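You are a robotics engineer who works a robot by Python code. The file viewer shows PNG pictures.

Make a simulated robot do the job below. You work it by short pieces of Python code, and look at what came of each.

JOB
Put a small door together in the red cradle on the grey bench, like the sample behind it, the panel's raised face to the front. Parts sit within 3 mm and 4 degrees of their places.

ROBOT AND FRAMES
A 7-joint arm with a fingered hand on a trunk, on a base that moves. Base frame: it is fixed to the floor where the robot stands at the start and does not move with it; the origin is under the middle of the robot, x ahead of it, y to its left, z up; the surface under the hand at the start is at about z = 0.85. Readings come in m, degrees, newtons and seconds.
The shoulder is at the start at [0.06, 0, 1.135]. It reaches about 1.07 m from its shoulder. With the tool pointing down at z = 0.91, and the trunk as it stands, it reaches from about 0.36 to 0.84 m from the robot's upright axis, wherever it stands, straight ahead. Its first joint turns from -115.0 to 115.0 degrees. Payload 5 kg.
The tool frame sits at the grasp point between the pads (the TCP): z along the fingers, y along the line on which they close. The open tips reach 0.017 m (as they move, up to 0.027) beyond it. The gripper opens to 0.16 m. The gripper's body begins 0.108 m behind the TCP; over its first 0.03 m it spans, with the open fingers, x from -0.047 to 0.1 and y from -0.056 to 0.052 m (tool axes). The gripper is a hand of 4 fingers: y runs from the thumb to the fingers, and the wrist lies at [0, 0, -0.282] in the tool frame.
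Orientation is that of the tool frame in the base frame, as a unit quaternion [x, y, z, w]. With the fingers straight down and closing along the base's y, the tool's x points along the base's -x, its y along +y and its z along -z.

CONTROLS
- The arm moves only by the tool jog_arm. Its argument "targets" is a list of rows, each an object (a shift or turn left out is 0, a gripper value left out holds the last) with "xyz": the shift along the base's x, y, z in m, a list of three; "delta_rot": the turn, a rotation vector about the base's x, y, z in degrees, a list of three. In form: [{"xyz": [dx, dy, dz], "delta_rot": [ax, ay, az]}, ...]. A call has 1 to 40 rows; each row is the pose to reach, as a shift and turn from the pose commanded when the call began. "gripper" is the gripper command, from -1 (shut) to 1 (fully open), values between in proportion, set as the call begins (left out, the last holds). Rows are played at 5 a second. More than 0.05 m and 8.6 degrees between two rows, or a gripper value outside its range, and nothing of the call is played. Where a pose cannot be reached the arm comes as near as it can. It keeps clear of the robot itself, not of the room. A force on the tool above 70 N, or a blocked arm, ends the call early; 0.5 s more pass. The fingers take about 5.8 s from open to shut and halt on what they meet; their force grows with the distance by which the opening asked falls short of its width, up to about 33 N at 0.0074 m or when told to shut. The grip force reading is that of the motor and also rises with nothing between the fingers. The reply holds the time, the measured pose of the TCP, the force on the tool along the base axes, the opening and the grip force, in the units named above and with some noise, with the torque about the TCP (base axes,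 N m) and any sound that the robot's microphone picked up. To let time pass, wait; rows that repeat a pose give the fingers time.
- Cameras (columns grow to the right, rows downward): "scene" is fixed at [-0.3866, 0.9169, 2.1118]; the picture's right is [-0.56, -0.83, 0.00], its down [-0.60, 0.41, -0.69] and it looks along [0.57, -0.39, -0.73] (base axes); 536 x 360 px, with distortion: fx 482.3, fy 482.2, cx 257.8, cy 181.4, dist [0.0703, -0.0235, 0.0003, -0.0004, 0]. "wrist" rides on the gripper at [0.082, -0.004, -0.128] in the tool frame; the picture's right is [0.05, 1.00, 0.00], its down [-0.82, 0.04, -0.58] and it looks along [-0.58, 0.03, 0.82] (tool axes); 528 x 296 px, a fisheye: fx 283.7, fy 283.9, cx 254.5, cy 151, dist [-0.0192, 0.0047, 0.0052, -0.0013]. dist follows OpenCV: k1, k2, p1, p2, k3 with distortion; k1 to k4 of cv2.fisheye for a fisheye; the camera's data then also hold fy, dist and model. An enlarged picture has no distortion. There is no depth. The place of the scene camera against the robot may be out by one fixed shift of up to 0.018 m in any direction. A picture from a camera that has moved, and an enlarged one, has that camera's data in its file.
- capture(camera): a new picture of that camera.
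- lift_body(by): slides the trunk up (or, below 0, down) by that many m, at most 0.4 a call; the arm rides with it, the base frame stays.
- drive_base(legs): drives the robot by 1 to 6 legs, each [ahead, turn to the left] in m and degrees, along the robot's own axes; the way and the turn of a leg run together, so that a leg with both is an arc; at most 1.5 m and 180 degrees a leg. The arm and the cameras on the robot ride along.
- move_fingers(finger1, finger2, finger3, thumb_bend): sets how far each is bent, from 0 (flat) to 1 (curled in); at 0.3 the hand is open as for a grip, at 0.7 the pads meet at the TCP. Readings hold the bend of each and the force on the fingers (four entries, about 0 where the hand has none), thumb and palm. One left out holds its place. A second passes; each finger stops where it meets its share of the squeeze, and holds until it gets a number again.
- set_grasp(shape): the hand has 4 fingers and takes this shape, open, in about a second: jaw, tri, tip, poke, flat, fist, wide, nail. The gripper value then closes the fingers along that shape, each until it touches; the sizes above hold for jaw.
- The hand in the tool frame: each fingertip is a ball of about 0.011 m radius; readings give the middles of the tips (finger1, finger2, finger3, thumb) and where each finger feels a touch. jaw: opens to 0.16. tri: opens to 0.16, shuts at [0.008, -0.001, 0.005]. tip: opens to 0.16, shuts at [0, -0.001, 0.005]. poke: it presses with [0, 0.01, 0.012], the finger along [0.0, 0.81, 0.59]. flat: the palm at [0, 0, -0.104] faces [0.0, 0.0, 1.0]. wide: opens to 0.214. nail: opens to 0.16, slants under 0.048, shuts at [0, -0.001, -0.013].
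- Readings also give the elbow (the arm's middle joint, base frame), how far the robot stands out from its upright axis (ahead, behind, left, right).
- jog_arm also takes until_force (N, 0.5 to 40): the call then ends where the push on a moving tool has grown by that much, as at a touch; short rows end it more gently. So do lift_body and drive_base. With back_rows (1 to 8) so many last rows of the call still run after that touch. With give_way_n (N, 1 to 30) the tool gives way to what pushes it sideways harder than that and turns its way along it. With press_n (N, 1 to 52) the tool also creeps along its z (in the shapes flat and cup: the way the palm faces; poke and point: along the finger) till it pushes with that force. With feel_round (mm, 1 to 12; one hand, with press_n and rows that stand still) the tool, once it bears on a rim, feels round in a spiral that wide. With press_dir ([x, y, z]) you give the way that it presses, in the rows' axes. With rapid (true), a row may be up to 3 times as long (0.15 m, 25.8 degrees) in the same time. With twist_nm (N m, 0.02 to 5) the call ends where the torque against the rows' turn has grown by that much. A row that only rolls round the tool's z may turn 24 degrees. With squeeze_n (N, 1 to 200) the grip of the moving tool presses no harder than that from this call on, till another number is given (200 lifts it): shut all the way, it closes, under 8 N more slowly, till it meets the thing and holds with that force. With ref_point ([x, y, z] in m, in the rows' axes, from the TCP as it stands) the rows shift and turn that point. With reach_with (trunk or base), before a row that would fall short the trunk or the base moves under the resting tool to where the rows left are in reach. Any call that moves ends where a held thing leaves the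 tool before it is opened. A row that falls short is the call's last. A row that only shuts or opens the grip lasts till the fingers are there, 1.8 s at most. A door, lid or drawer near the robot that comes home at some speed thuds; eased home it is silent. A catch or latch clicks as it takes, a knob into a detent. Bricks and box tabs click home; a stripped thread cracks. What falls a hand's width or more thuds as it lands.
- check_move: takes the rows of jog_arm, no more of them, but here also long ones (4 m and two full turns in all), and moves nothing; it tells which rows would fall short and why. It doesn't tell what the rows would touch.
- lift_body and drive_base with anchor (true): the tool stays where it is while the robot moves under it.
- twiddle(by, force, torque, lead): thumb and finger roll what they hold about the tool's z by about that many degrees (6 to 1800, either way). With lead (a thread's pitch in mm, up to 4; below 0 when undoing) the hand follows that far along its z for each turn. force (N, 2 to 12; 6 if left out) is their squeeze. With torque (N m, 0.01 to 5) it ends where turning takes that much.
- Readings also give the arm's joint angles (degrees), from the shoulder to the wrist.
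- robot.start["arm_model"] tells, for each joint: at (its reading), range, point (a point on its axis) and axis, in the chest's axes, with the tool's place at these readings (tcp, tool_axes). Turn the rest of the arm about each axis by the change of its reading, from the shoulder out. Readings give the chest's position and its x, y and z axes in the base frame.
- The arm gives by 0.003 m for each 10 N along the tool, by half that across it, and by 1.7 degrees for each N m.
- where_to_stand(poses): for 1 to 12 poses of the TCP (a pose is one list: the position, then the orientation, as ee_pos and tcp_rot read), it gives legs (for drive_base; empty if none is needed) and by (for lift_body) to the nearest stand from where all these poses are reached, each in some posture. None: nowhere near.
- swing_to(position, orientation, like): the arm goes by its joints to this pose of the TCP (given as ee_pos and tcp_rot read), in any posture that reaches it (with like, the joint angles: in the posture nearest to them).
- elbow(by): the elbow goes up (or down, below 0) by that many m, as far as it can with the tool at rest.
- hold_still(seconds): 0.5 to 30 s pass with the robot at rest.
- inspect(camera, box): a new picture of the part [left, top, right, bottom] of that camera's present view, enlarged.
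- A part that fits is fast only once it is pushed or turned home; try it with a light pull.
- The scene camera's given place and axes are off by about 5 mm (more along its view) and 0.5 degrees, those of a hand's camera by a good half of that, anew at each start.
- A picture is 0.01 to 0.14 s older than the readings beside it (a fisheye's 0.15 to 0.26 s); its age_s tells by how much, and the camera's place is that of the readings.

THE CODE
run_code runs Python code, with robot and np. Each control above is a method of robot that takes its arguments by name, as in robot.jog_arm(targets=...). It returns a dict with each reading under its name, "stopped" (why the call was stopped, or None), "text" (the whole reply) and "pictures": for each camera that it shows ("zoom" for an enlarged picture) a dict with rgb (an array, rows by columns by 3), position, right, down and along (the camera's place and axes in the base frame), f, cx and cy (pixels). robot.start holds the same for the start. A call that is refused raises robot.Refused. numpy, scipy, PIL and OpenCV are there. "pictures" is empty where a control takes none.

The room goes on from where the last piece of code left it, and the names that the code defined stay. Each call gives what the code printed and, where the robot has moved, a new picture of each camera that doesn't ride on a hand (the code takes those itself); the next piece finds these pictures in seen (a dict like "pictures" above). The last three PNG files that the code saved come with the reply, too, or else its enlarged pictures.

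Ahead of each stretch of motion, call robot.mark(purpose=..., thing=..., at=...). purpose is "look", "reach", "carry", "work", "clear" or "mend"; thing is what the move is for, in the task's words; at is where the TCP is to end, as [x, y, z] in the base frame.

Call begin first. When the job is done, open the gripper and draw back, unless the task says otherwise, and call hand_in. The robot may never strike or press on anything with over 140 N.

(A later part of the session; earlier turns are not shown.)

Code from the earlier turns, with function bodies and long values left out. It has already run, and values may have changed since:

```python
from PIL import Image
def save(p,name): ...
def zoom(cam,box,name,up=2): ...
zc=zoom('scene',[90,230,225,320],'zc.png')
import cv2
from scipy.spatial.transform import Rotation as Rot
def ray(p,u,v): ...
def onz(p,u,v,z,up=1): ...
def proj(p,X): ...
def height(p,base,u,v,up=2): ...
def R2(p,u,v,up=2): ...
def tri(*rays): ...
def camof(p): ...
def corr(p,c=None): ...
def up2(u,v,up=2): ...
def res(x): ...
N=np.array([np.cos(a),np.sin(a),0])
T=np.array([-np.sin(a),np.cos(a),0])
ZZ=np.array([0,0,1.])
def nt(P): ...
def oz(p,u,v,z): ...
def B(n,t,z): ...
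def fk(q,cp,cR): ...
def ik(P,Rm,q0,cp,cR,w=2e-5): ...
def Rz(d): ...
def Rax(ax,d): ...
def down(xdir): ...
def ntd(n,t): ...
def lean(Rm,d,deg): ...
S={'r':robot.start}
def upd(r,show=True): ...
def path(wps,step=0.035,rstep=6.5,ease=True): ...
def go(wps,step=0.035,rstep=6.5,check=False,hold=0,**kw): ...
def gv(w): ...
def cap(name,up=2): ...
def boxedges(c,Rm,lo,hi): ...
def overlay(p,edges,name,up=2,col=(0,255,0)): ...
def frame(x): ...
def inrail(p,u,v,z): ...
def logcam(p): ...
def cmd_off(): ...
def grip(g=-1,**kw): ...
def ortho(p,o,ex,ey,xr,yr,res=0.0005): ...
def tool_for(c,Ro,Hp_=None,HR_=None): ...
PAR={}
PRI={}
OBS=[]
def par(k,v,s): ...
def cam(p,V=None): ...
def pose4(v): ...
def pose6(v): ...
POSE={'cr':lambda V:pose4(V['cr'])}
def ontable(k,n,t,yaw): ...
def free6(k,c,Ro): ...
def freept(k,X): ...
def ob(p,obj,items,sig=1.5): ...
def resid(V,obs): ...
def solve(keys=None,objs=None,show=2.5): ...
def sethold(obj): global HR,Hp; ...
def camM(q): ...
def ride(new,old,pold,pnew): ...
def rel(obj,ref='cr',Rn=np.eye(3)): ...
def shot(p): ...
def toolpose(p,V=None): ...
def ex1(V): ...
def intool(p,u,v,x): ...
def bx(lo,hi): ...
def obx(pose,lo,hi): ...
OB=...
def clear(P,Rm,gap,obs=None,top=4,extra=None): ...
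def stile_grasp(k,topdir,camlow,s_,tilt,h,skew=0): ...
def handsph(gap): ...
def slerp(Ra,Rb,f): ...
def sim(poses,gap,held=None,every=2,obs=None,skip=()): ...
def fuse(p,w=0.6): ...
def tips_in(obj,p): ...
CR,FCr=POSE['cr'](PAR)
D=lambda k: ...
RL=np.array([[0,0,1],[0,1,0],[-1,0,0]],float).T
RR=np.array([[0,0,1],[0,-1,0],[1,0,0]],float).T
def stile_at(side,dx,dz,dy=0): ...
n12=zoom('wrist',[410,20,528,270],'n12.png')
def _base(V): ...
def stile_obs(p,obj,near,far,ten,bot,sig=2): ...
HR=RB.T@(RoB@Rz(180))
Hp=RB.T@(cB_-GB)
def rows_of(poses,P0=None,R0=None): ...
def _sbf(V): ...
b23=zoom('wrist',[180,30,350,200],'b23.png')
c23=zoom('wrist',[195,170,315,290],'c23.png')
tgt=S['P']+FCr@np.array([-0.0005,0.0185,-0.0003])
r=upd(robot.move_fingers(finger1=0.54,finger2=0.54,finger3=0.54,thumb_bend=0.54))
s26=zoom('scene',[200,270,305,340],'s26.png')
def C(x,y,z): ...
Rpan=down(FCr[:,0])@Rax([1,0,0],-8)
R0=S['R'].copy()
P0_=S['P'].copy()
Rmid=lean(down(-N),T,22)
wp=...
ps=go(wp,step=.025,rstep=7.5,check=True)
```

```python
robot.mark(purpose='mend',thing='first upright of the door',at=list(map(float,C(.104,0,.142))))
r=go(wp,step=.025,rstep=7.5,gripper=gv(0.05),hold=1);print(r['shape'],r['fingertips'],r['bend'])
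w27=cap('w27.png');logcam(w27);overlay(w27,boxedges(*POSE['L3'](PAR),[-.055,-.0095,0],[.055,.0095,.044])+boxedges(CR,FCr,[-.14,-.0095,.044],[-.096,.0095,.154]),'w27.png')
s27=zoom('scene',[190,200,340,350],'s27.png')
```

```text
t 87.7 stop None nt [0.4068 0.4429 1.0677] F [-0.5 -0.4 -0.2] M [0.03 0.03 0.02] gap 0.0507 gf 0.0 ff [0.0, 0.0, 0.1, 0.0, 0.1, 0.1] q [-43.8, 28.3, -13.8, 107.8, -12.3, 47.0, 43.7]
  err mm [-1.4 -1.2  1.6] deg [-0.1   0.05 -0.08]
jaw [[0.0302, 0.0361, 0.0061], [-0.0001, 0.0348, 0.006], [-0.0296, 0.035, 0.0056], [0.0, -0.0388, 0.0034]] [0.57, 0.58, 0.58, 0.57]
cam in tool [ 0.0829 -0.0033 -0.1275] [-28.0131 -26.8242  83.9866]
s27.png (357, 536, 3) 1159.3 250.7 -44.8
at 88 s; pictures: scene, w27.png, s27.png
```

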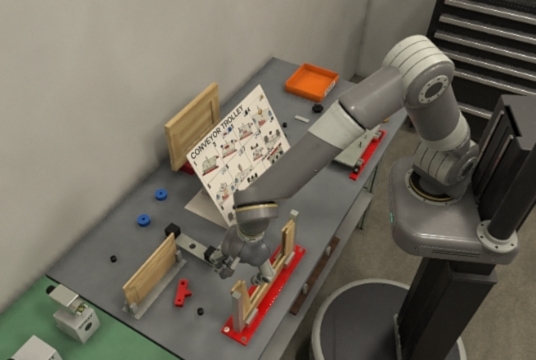

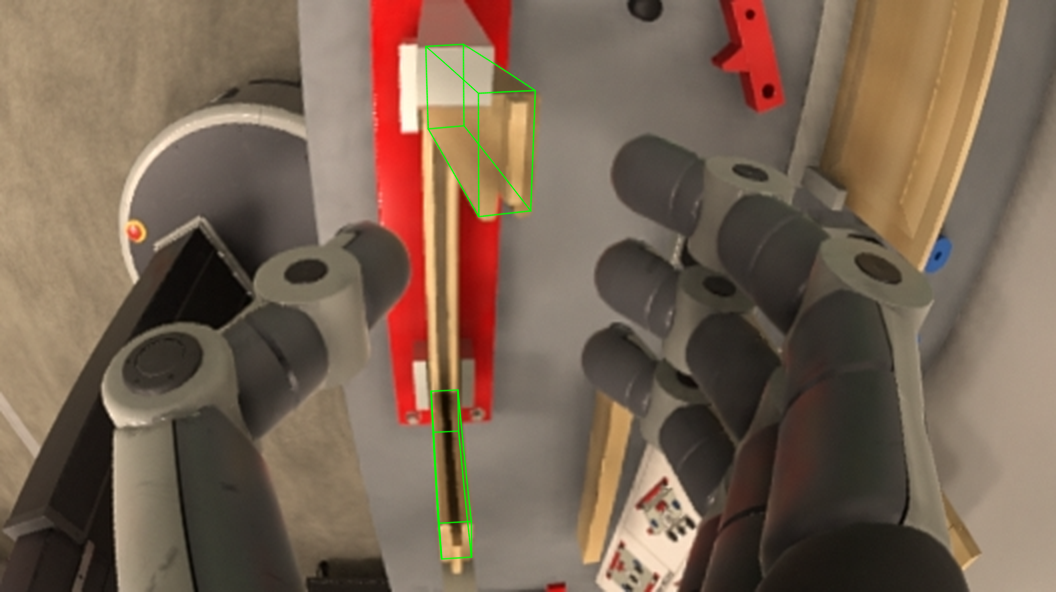

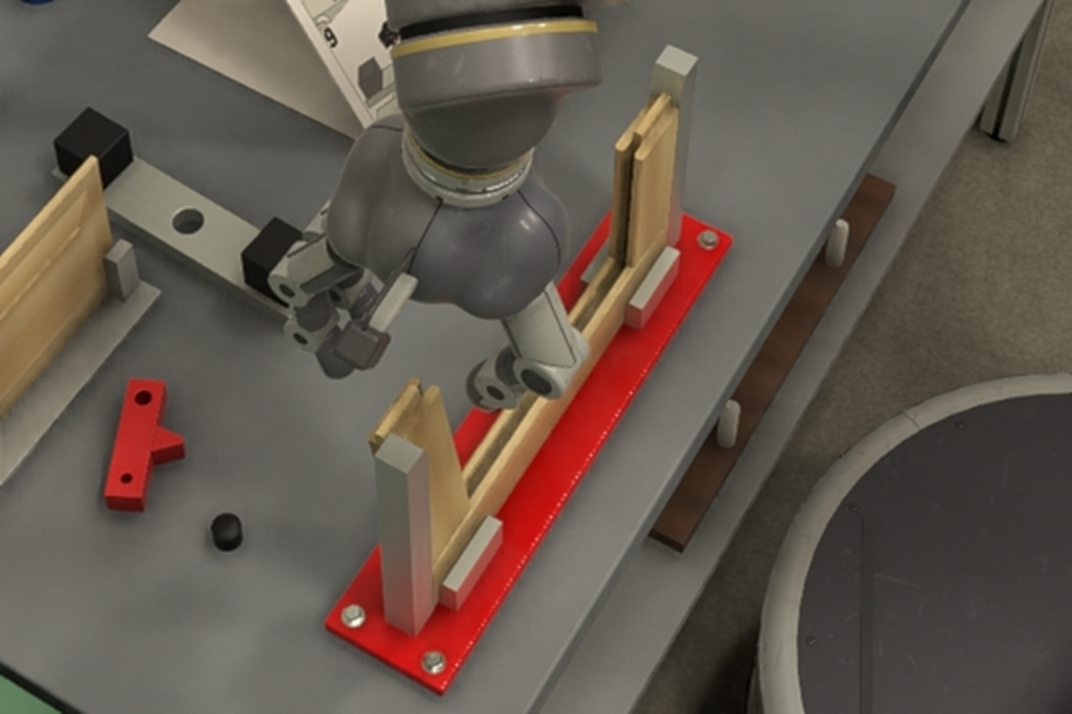

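```python
n27=robot.inspect(camera='wrist',box=[380,0,528,148])['pictures']['zoom']
shot(w27);fuse(w27,.5)
r=go([(C(.1055,-.0158,.142),Rpan)],step=.015)
P1=S['P'].copy();dy=FCr[:,1]*0.0162
rows=[{'xyz':list(map(float,dy*f))} for f in [0,0,.03,.1,.2,.33,.47,.6,.72,.83,.92,.98,1,1]]
r=upd(robot.jog_arm(targets=rows,gripper=gv(0.0225)));print(r['fingertips'],r.get('touch'))
b28=zoom('wrist',[170,0,340,170],'b28.png')
s28=zoom('scene',[200,270,305,340],'s28.png')
s28b=zoom('scene',[245,205,335,265],'s28b.png')
```

```text
t 89.5 stop None nt [0.4117 0.4455 1.0005] F [ 0.2  0.7 -0.2] M [-0.04 -0.01  0.02] gap 0.0507 gf 0.1 ff [0.1, 0.0, 0.0, 0.1, 0.0, 0.0] q [-42.1, 35.3, -12.3, 108.4, -8.2, 37.4, 45.7]
  err mm [ 1.7 -0.1 -2.6] deg [0.4  0.1  0.02]
t 93.1 stop stopped in row 13: the held thing left the tool; the commanded pose is now the measured one nt [0.3948 0.4455 1.002 ] F [-0.6  0.1  0.8] M [0.03 0.01 0.03] gap 0.0228 gf 0.0 ff [0.0, 0.0, 0.1, 0.1, 0.0, 0.1] q [-44.0, 34.3, -12.6, 110.1, -8.3, 36.7, 47.6]
[[0.0287, 0.0223, 0.0058], [0.0003, 0.0223, 0.0063], [-0.0299, 0.022, 0.0054], [0.0006, -0.0246, 0.0033]] None
b28.png (528, 528, 3) 762.6 262.0 471.9
s28.png (357, 536, 3) 2468.4 294.8 -450.3
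s28b.png (357, 536, 3) 2875.7 76.2 -140.5
at 93 s; pictures: scene, b28.png, s28.png, s28b.png
```

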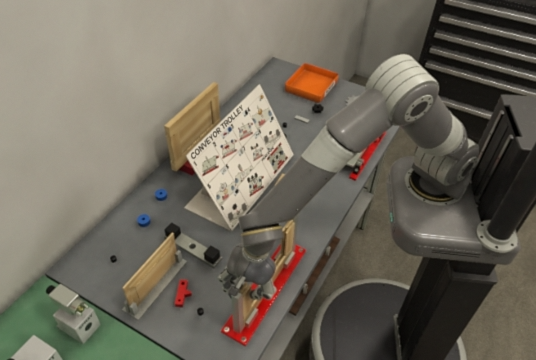

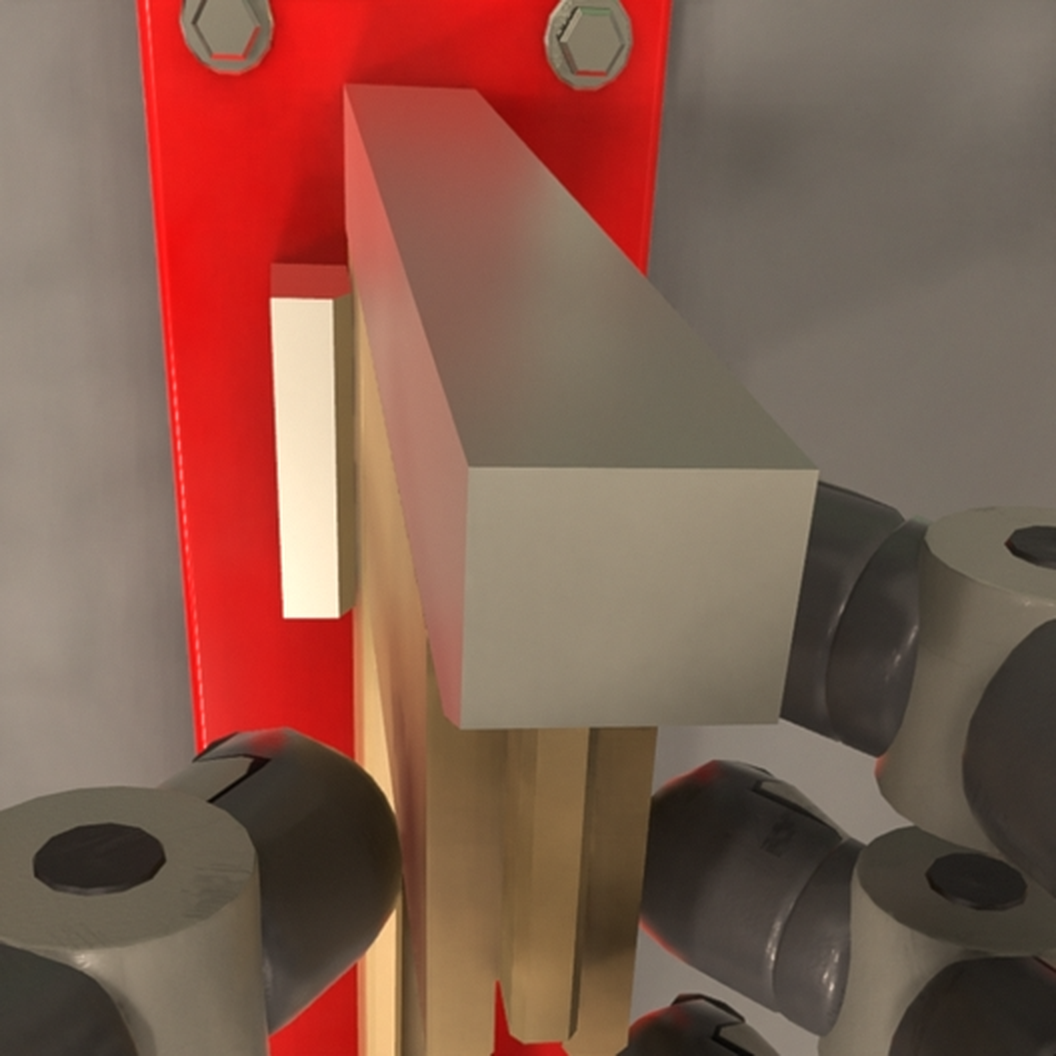

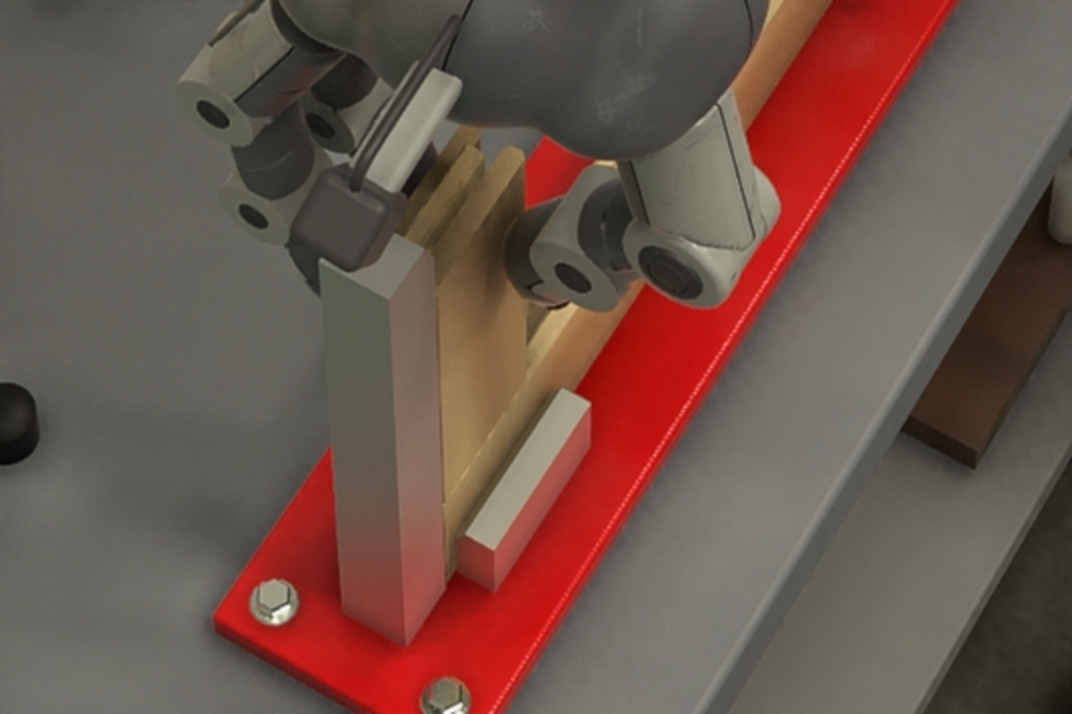

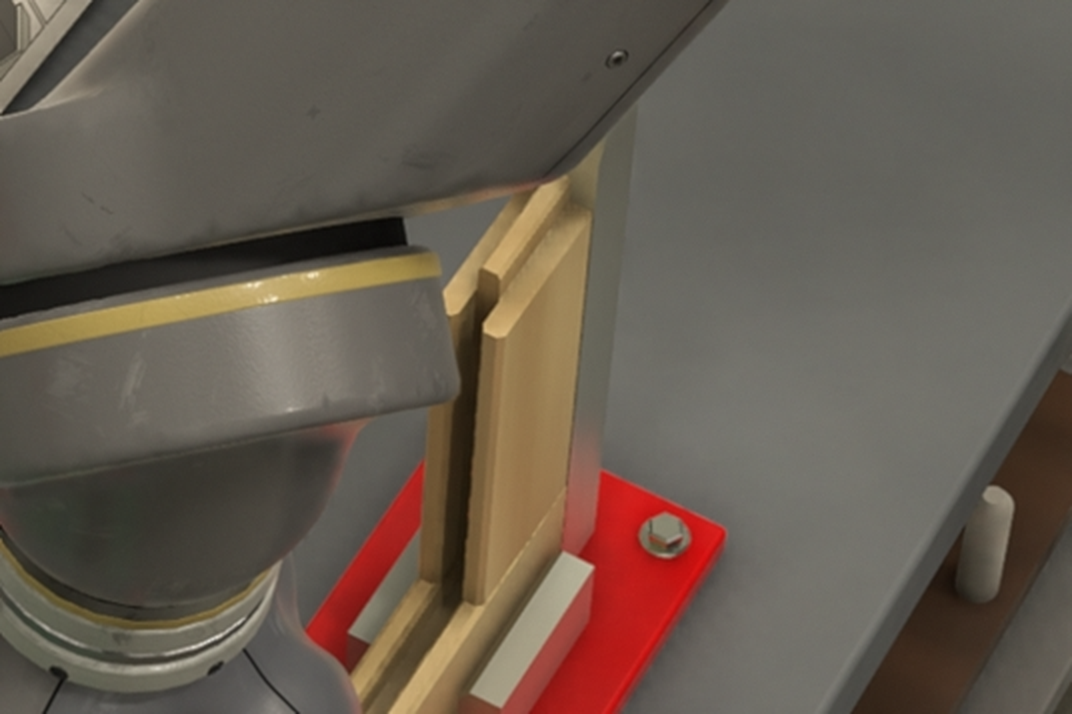

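```python
c28=zoom('wrist',[195,110,315,230],'c28.png')
d28=zoom('wrist',[185,196,285,296],'d28.png')
Image.fromarray(n27['rgb'].astype('uint8')).resize((1056,1056),Image.LANCZOS).save('n27.png')
sp=robot.inspect(camera='scene',box=[90,230,225,320])['pictures']['zoom'];print(np.abs(cv2.GaussianBlur(sp['rgb'].astype(float),(0,0),2)-cv2.GaussianBlur(zc['rgb'].astype(float),(0,0),2))[20:300,130:340].max())
```

```text
c28.png (528, 528, 3) 1193.7 261.3 178.3
d28.png (528, 528, 3) 1265.2 363.5 -203.1
21.599244145608736
at 93 s; pictures: c28.png, d28.png, n27.png
```

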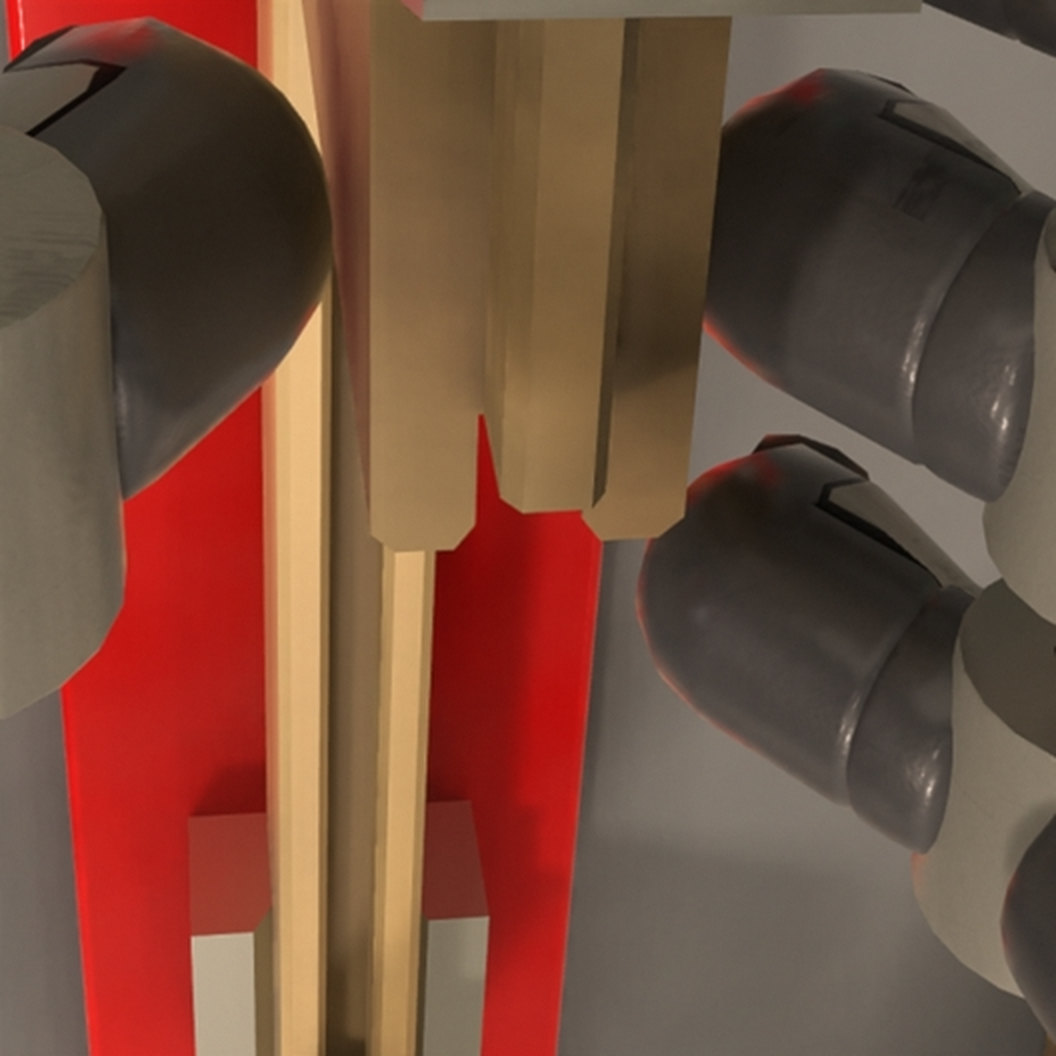

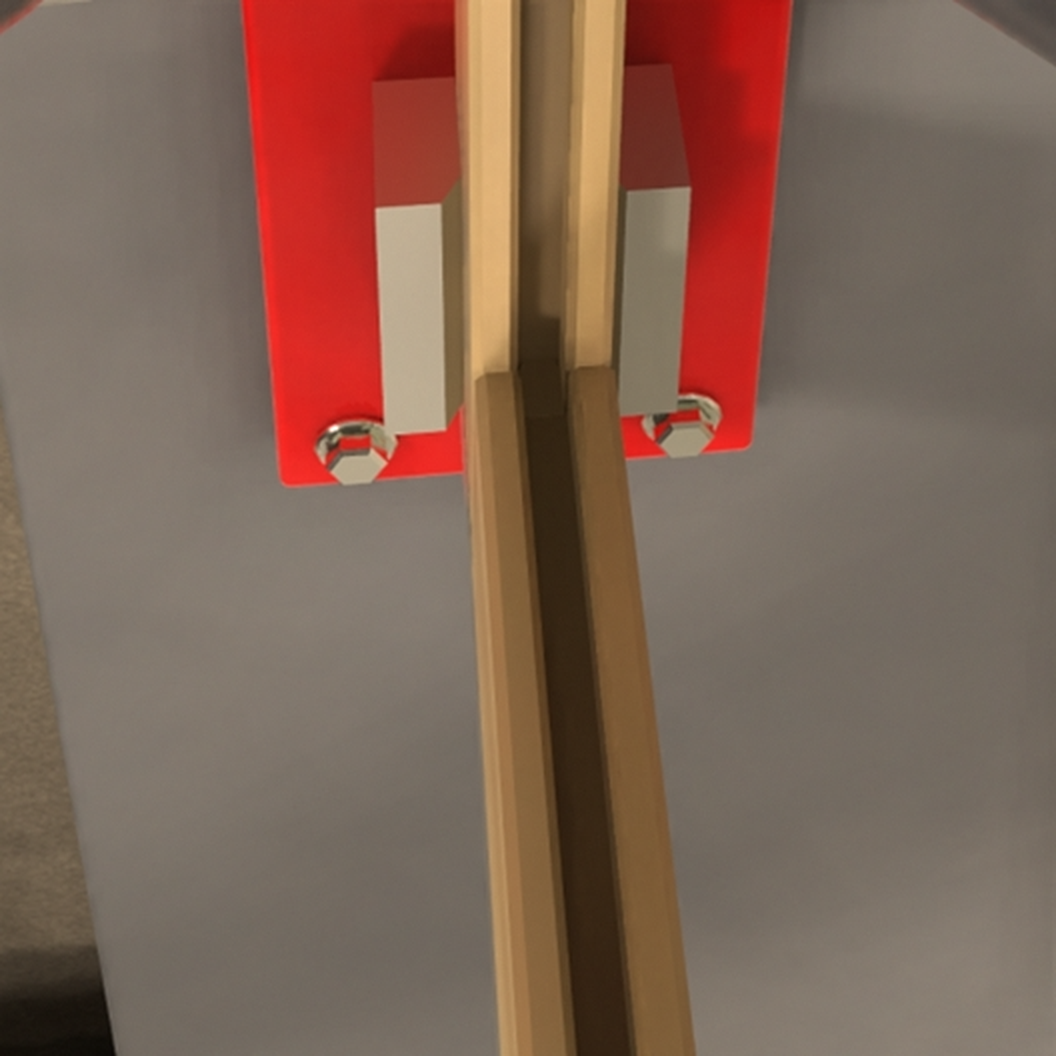

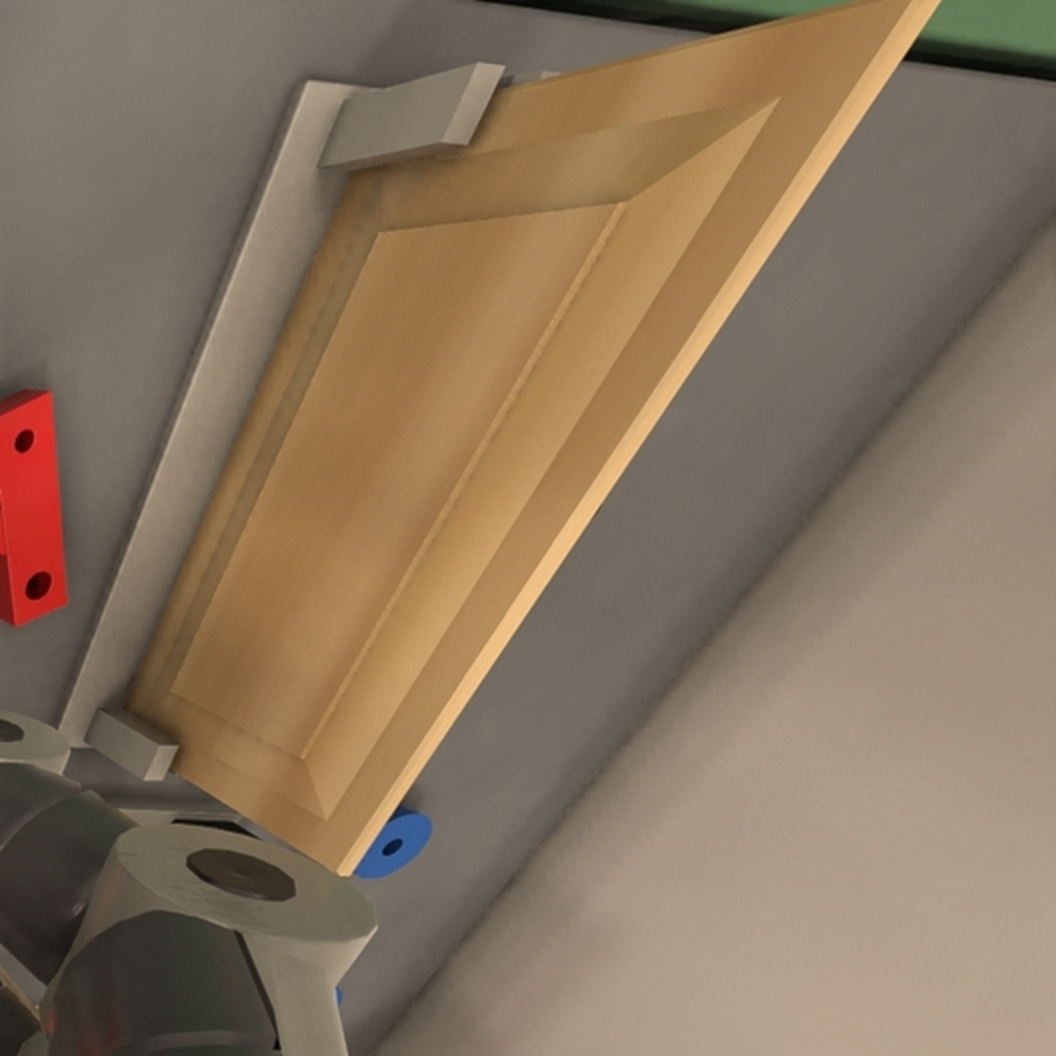

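```python
print(shot(b28),shot(c28),shot(d28))
ob(b28,'cr',[(469,467,'Lp+dp,wp,hp'),(819,470,'Lp+dp,-wp,hp'),(461,729,'Lp+cp,wp,hp'),(778,724,'Lp+cp,-wp,hp'),(343,84,'Lp+dp,wp,0'),(476,89,'Lp+dp,-wp,0'),(270,297,'g1,go,hg'),(334,298,'g1,gi+cg,hg'),(283,618,'g0,go,hg'),(339,618,'g0,gi+cg,hg')],2)
ob(d28,'cr',[(372,82,'-g0,go,0'),(375,207,'-g0,go,hg'),(440,203,'-g0,gi+cg,hg'),(626,190,'-g0,-gi-cg,hg'),(691,186,'-g0,-go,hg'),(672,64,'-g0,-go,0'),(445,430,'-g1,gi+cg,hg')],2)
def incr(k,c0,Rn,sg):
    par(k,np.zeros(6),sg);c0=np.array(c0)
    def f(V): c,Ro=POSE['cr'](V); return c+Ro@(c0+V[k][:3]),Ro@Rot.from_rotvec(V[k][3:]).as_matrix()@Rn
    POSE[k]=f
incr('L4',[.14,0,.0992],RL,[.003,.002,.0003,.02,.003,.02]);incr('R4',[-.14,0,.0992],RR,[.003,.002,.0003,.02,.003,.02])
ob(c28,'L4',[(371,536,'Ls,W,H-ch'),(396,552,'Ls,W-ch,H'),(456,549,'Ls,gw+ch,H'),(603,541,'Ls,-gw-ch,H'),(663,537,'Ls,-W+ch,H'),(685,515,'Ls,-W,H-ch'),(523,513,'Ls+tl,tw-tc,H-gd')],2)
ob(d28,'R4',[(484,374,'-Ls,-W+ch,H'),(511,372,'-Ls,-gw-ch,H'),(579,368,'-Ls,gw+ch,H'),(606,366,'-Ls,W-ch,H'),(694,1050,'0,W,H-ch',0),(576,1050,'0,-gw,H-ch',0)],2.5)
ob(s28b,'R4',[(502,338,'Ls,-W+ch,H'),(482,605,'-Ls,-W,H-ch'),(420,579,'-Ls,W,H-ch'),(591,216,'Ls,-W,.0008')],3)
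for k,v,s_ in [('Pw',.105,.005),('Ph',.128,.005),('Pt',.003,.0005),('pc',.0012,.0005),('b1',.013,.005),('b2',.033,.005),('fy',.008,.003)]: par(k,v,s_)
free6('pan0',B(.677,.497,.859),FCr)
ob(n12,'pan0',[(541,217,'Pw-b1,Pt,Ph-b1'),(861,761,'-Pw+b1,Pt,Ph-b1'),(496,289,'Pw-b2,fy,Ph-b2'),(710,706,'-Pw+b2,fy,Ph-b2'),(333,405,'Pw-b2,fy,b2'),(464,742,'-Pw+b2,fy,b2'),(568,154,'Pw-pc,Pt,Ph'),(982,813,'-Pw+pc,Pt,Ph'),(1024,822,'-Pw+pc/2,-Pt+pc/2,Ph-pc/2')],3)
ob(n27,'pan0',[(781,97,'Pw-b1,Pt,Ph-b1'),(327,821,'-Pw+b1,Pt,Ph-b1'),(618,203,'Pw-b2,fy,Ph-b2'),(301,757,'-Pw+b2,fy,Ph-b2'),(378,232,'Pw-b2,fy,b2'),(170,692,'-Pw+b2,fy,b2'),(336,870,'-Pw+pc,Pt,Ph'),(250,410,'0,Pt,pc',0),(916,0,'0,Pt,Ph',0)],3)
ob(zc,'pan0',[(361,449,'Pw-b2,fy,Ph-b2'),(392,547,'Pw-b2,fy,b2'),(308,452,'Pw-b1,Pt,Ph-b1'),(642,78,'-Pw+b1,Pt,Ph-b1'),(266,458,'Pw,0,Ph'),(652,25,'-Pw,0,Ph')],3)
solve(['L4','R4','pan0','Pw','Ph','Pt','pc','b1','b2','fy',shot(b28),shot(n27)],['L4','R4','pan0','cr'],show=3)
rel('L4','cr',RL);rel('R4','cr',RR);rel('pan0');print({k:round(D(k)*1000,1) for k in ['Pw','Ph','Pt','pc','b1','b2','fy']},nt(POSE['pan0'](PAR)[0]))
```

```text
shot(0.1133, 0.6371, 1.1275) shot(0.1133, 0.6371, 1.1275) shot(0.1133, 0.6371, 1.1275)
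cost 69.8 n 206
L4 in cr [139.72   0.27  99.26] [-0.28  0.02  1.3 ]
R4 in cr [-140.12    0.23   99.36] [-0.15 -0.   -0.16]
pan0 in cr [ 154.78 -286.48   -5.07] [-1.14 -0.14 -0.05]
{'Pw': np.float64(103.6), 'Ph': np.float64(128.7), 'Pt': np.float64(3.9), 'pc': np.float64(0.9), 'b1': np.float64(13.3), 'b2': np.float64(29.9), 'fy': np.float64(9.4)} [0.6808 0.4942 0.8561]
at 93 s; pictures: none, as the robot has not moved
```

```python
OB['stL']=obx(POSE['cr'](PAR),[.096,-.0095,.044],[.1405,.0095,.164])
cP,RoP=POSE['pan0'](PAR);OB['panel']=obx((cP,RoP),[-.104,-.003,0],[.104,.0085,.129])
GP=cP+RoP@np.array([-.004,.0028,.087])-Rpan@np.array([0,-.001,.005])
robot.mark(purpose='reach',thing='panel of the door',at=list(map(float,GP)))
P0_=S['P'].copy()
wp=[(P0_+ZZ*.055,Rpan),(B(.47,.455,1.09),Rpan),(GP+ZZ*.115-N*.04,Rpan),(GP+ZZ*.075,Rpan)]
ps=path(wp,.028);ps=[(P0_+ZZ*.001,S['R']),(P0_+ZZ*.005,S['R'])]+ps+[ps[-1]]
ck=robot.check_move(targets=rows_of(ps+[(GP,Rpan)]))['text'];print(ck);assert 'every row' in ck
print([clear(P,Rm,.04,top=1)[0] for P,Rm in ps])
r=upd(robot.jog_arm(targets=rows_of(ps),gripper=gv(0.040)))
w29=cap('w29.png');logcam(w29);overlay(w29,boxedges(cP,RoP,[-.104,-.003,0],[.104,.003,.129]),'w29.png')
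n29=zoom('wrist',[170,110,330,270],'n29.png')
s29=zoom('scene',[90,200,330,360],'s29.png')
```

```text
every row is in reach
fingertips at the last pose, as now bent (base frame): [[0.411, 0.768, 0.945], [0.424, 0.741, 0.944], [0.437, 0.714, 0.945], [0.382, 0.722, 0.941]]
[(8.2, 'stL', 'th0'), (8.2, 'stL', 'th0'), (8.2, 'stL', 'th0'), (9.7, 'postL', 'f10'), (21.9, 'postL', 'f10'), (31.3, 'postL', 'th0'), (36.0, 'postL', 'th0'), (47.1, 'postL', 'th0'), (62.8, 'postL', 'th0'), (81.6, 'postL', 'th0'), (98.1, 'postL', 'th1'), (106.1, 'panel', 'f10'), (88.6, 'panel', 'f10'), (73.8, 'panel', 'f10'), (62.1, 'panel', 'f10'), (45.3, 'panel', 'f10'), (34.3, 'panel', 'th0'), (26.5, 'panel', 'th0'), (26.5, 'panel', 'th0')]
t 97.8 stop None nt [0.6756 0.4902 1.0218] F [-0.2 -0.2 -0.8] M [ 0.02  0.01 -0.01] gap 0.0401 gf 0.0 ff [0.1, 0.0, 0.1, 0.0, 0.0, 0.0] q [-22.1, 61.2, -11.7, 54.0, -13.4, 69.6, 19.2]
cam in tool [ 0.0802 -0.0032 -0.1274] [-28.0242 -26.7336  84.1642]
n29.png (528, 528, 3) 850.0 279.5 130.8
s29.png (357, 536, 3) 1084.0 373.7 -40.9
at 98 s; pictures: scene, w29.png, n29.png, s29.png
```

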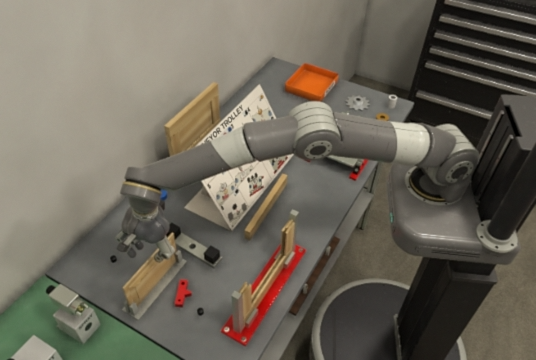

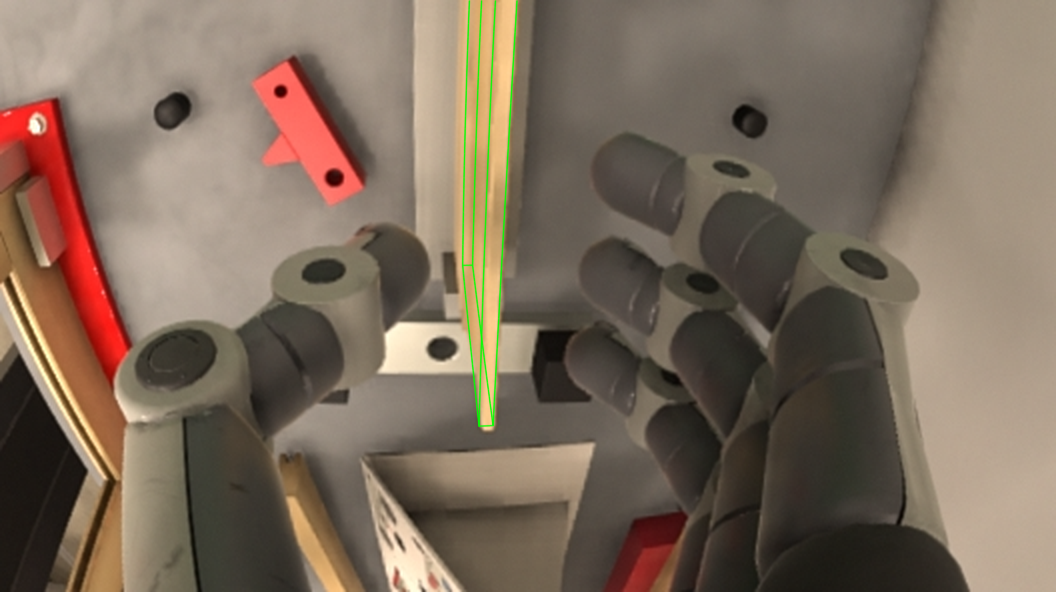

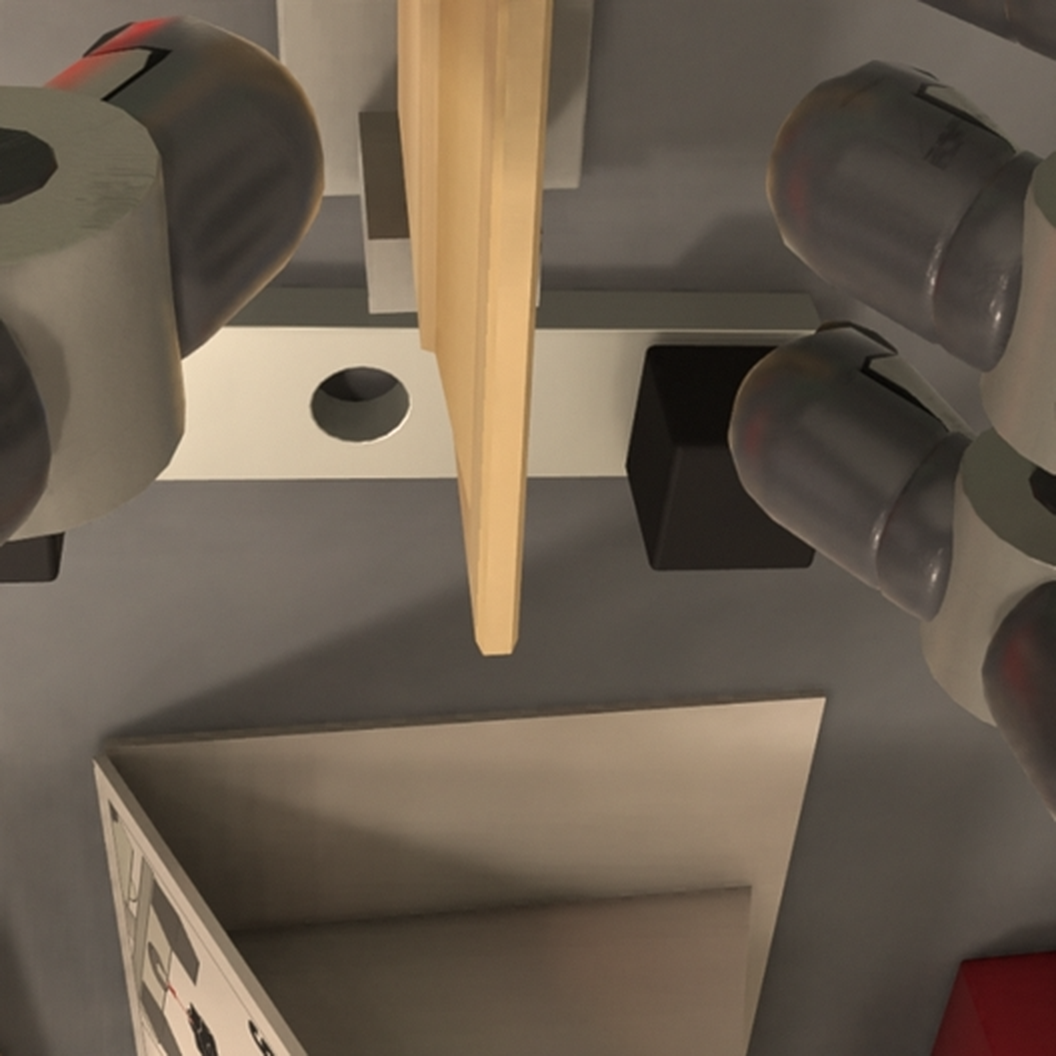

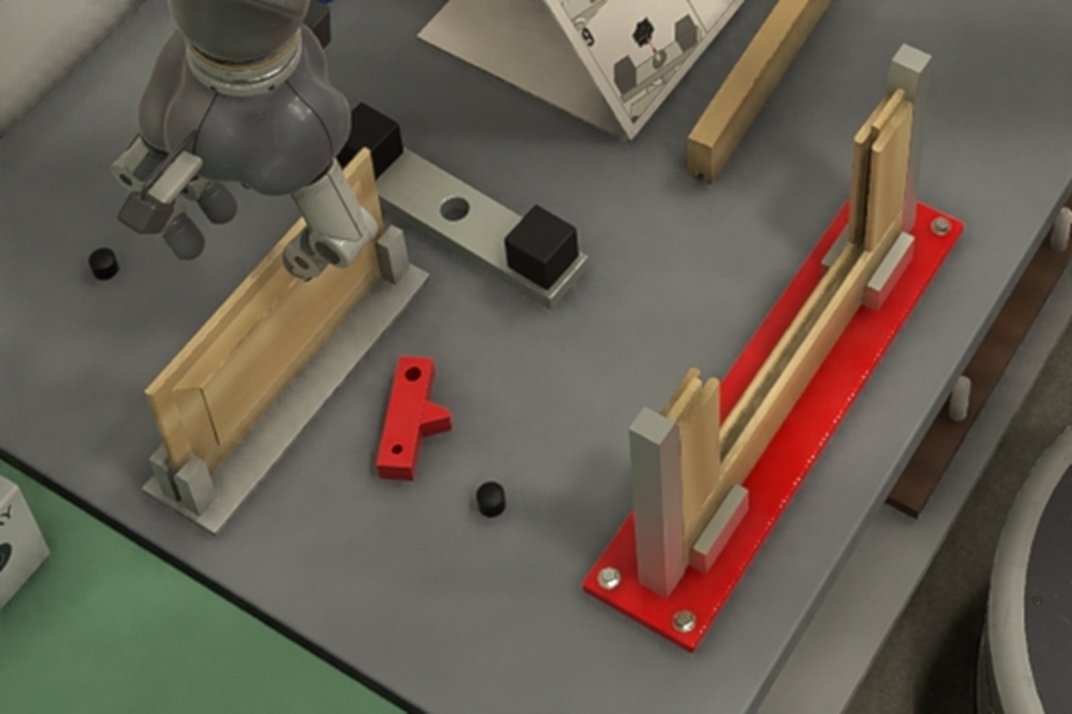

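```python
PRI['Pt']=(np.array([.0029]),np.array([.0002]))
ob(n29,'pan0',[(483,655,'-Pw,Pt-pc,Ph'),(512,654,'-Pw,-Pt+pc,Ph'),(475,640,'-Pw+pc,Pt,Ph-pc'),(553,0,'0,-Pt,Ph-pc',0),(420,349,'-Pw+b2,fy,Ph-b2')],2.5)
solve(['pan0','Pw','Ph','Pt','pc','b1','b2','fy',shot(n29),shot(n27)],['pan0'],show=3);rel('pan0');print({k:round(D(k)*1000,1) for k in ['Pw','Ph','Pt','pc','b1','b2','fy']})
cP,RoP=POSE['pan0'](PAR);fuse(n29,1)
Rg=RoP@FCr.T@Rpan
GP=cP+RoP@np.array([-.004,(D('fy')-D('Pt'))/2,.087])-Rg@np.array([0,-.0012,.005])
r=go([(GP,Rg)],step=.018,gripper=gv(0.028))
n30=zoom('wrist',[170,110,330,270],'n30.png')
if np.linalg.norm(r['ft_force'])<2.5 and max(r['finger forces'])<1:
    r=grip();print(r.get('touch'))
w31=cap('w31.png')
n31=zoom('wrist',[170,136,330,296],'n31.png')
```

```text
big pan0 -Pw+pc,Pt,Ph [982. 813.] [12.4  2. ]
cost 16.0 n 29
pan0 in cr [ 154.73 -286.09   -5.28] [-1.12 -0.09  0.01]
{'Pw': np.float64(104.0), 'Ph': np.float64(129.2), 'Pt': np.float64(3.2), 'pc': np.float64(1.2), 'b1': np.float64(13.8), 'b2': np.float64(30.3), 'fy': np.float64(9.1)}
t 99.5 stop None nt [0.679  0.491  0.9504] F [ 0.2 -0.3 -0.8] M [-0.02  0.01 -0.02] gap 0.0276 gf 0.0 ff [0.1, 0.0, 0.1, 0.0, 0.0, 0.0] q [-22.0, 67.3, -11.3, 53.1, -11.7, 63.0, 22.3]
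  err mm [2.9 1.1 2.5] deg [-0.32  0.29  0.05]
n30.png (528, 528, 3) 850.0 279.5 130.8
t 101.5 stop None nt [0.6787 0.4911 0.9499] F [-1.   0.4  0.2] M [0.01 0.04 0.01] gap 0.0092 gf 33.0 ff [9.5, 10.0, 9.5, 0.0, 29.6, 0.0] q [-22.0, 67.2, -11.3, 53.1, -11.6, 63.0, 22.3]
[[0.0297, 0.0138, 0.0051], [-0.0004, 0.0132, 0.0057], [-0.0295, 0.0136, 0.0069], [-0.0003, -0.0156, 0.0031]]
[[0.0305, 0.0046, 0.0038], [-0.0001, 0.0047, 0.005], [-0.0297, 0.0047, 0.004], [-0.0005, -0.0073, 0.0051]]
n31.png (528, 528, 3) 820.7 279.7 46.3
at 102 s; pictures: scene, n30.png, w31.png, n31.png
```

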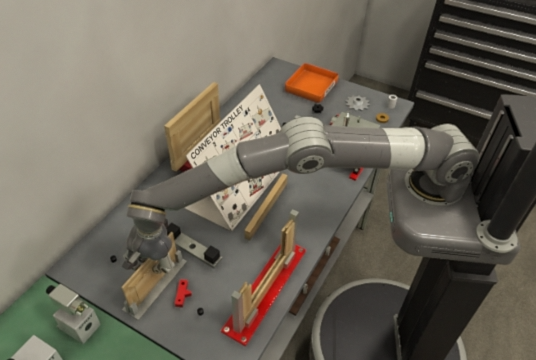

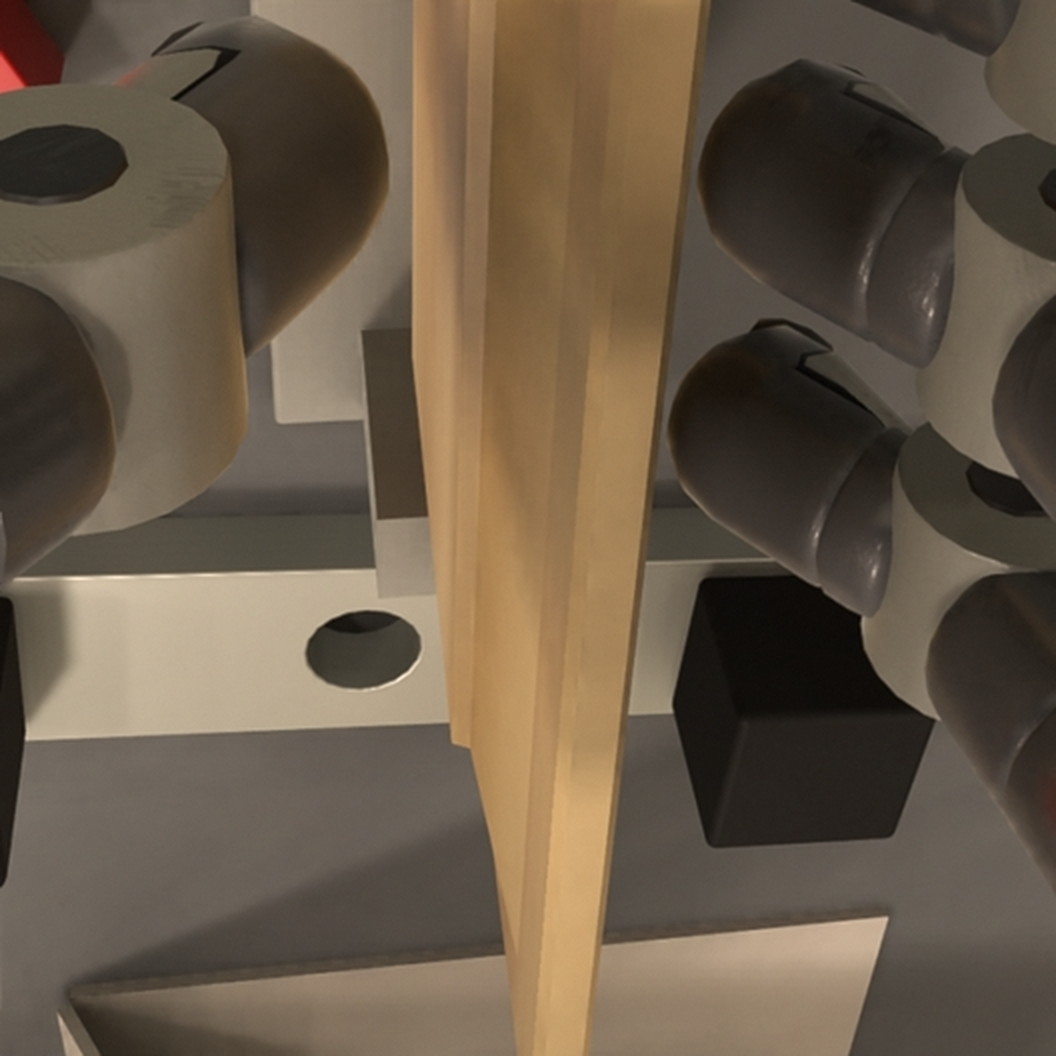

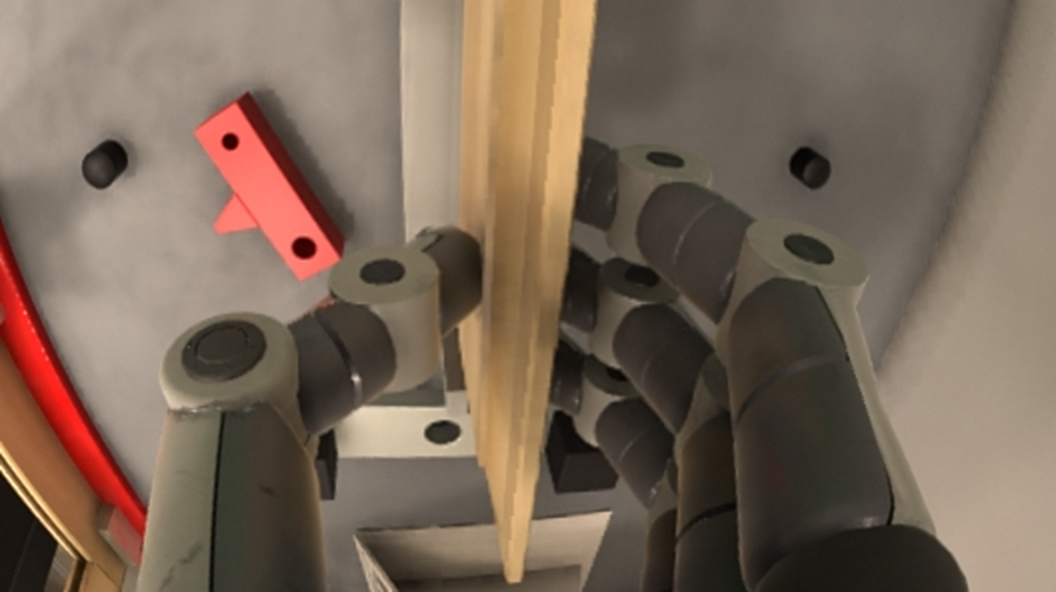

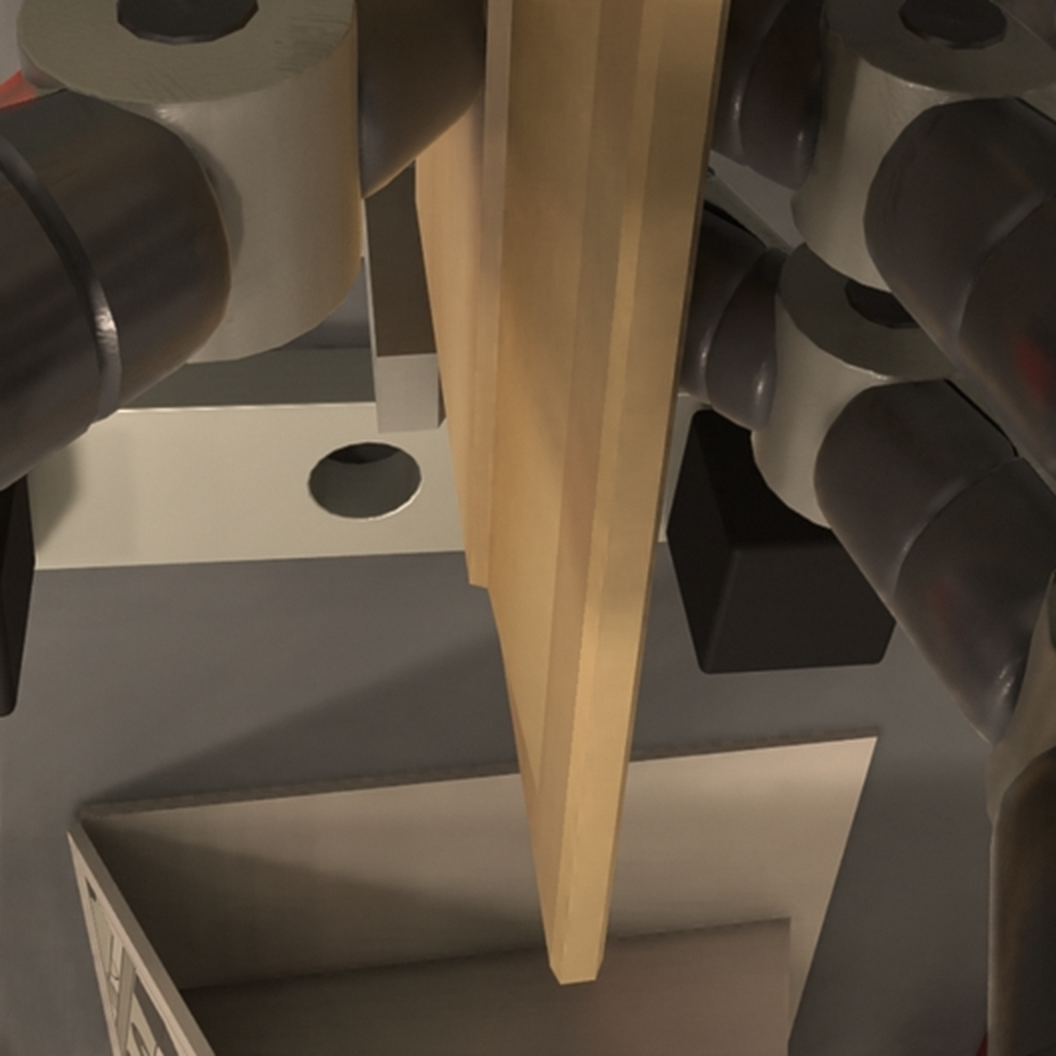

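```python
shot(n31);fuse(n31,.5);sethold('pan0');HR=Rax([1,0,0],0)@HR
def pan_at(dz,dx=0,dy=0): return tool_for(C(dx,dy,D('H')-D('gd')+dz),FCr)
robot.mark(purpose='carry',thing='panel of the door',at=list(map(float,pan_at(0)[0])))
R0=S['R'].copy();P0_=S['P'].copy();Pe,Re=pan_at(.129+.018);Re=R0
wp=[(P0_+ZZ*.07,R0),(B(.62,.43,1.115),R0),(B(.47,.35,1.155),Re),(Pe,Re)]
ps=go(wp,step=.022,check=True)
heldP=np.array([[x,0,z] for x in np.linspace(-.104,.104,12) for z in (0,.06,.129)])
print([clear(P,Rm,.01,{k:OB[k] for k in ['postL','postR','stL','stR','card','cube']},1,(['held']*len(heldP),P+(Hp+heldP@HR.T)@Rm.T,np.zeros(len(heldP))))[0][:2] for P,Rm in ps])
r=go(wp,step=.022,hold=2);print(r.get('touch'))
w32=cap('w32.png');logcam(w32)
n32=zoom('wrist',[170,136,330,296],'n32.png')
s32=zoom('scene',[200,200,320,320],'s32.png')
```

```text
23 every row is in reach
fingertips at the last pose, as now bent (base frame): [[0.212, 0.505, 1.134], [0.225, 0.478, 1.134], [0.237, 0.451, 1.134], [0.198, 0.466, 1.132]]
[(84.0, 'cube'), (84.0, 'cube'), (84.5, 'cube'), (89.1, 'cube'), (92.8, 'cube'), (96.1, 'cube'), (100.9, 'cube'), (107.6, 'cube'), (115.1, 'cube'), (122.5, 'cube'), (125.1, 'card'), (128.6, 'card'), (135.9, 'card'), (146.4, 'card'), (131.5, 'postL'), (113.1, 'postL'), (95.1, 'postL'), (77.9, 'postL'), (61.4, 'postL'), (43.7, 'stR'), (26.5, 'stR'), (19.3, 'stR'), (17.1, 'stR')]
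t 106.8 stop None nt [0.394  0.3363 1.1383] F [-0.3  0.  -0.7] M [-0.01  0.04  0.02] gap 0.0092 gf 33.1 ff [9.4, 10.1, 9.6, 0.0, 29.1, 0.0] q [-39.0, 9.7, -13.5, 122.6, -19.9, 49.5, 41.7]
  err mm [ 0.4 -1.   1.7] deg [ 0.07 -0.2   0.19]
[[0.0299, 0.0054, 0.0033], [-0.0003, 0.0051, 0.0051], [-0.0298, 0.005, 0.0044], [-0.0007, -0.0077, 0.0049]]
cam in tool [ 0.082  -0.0034 -0.1269] [-28.0755 -26.7557  84.1239]
n32.png (528, 528, 3) 820.7 279.7 46.3
s32.png (357, 536, 3) 1445.4 261.3 -55.8
at 107 s; pictures: scene, w32.png, n32.png, s32.png
```

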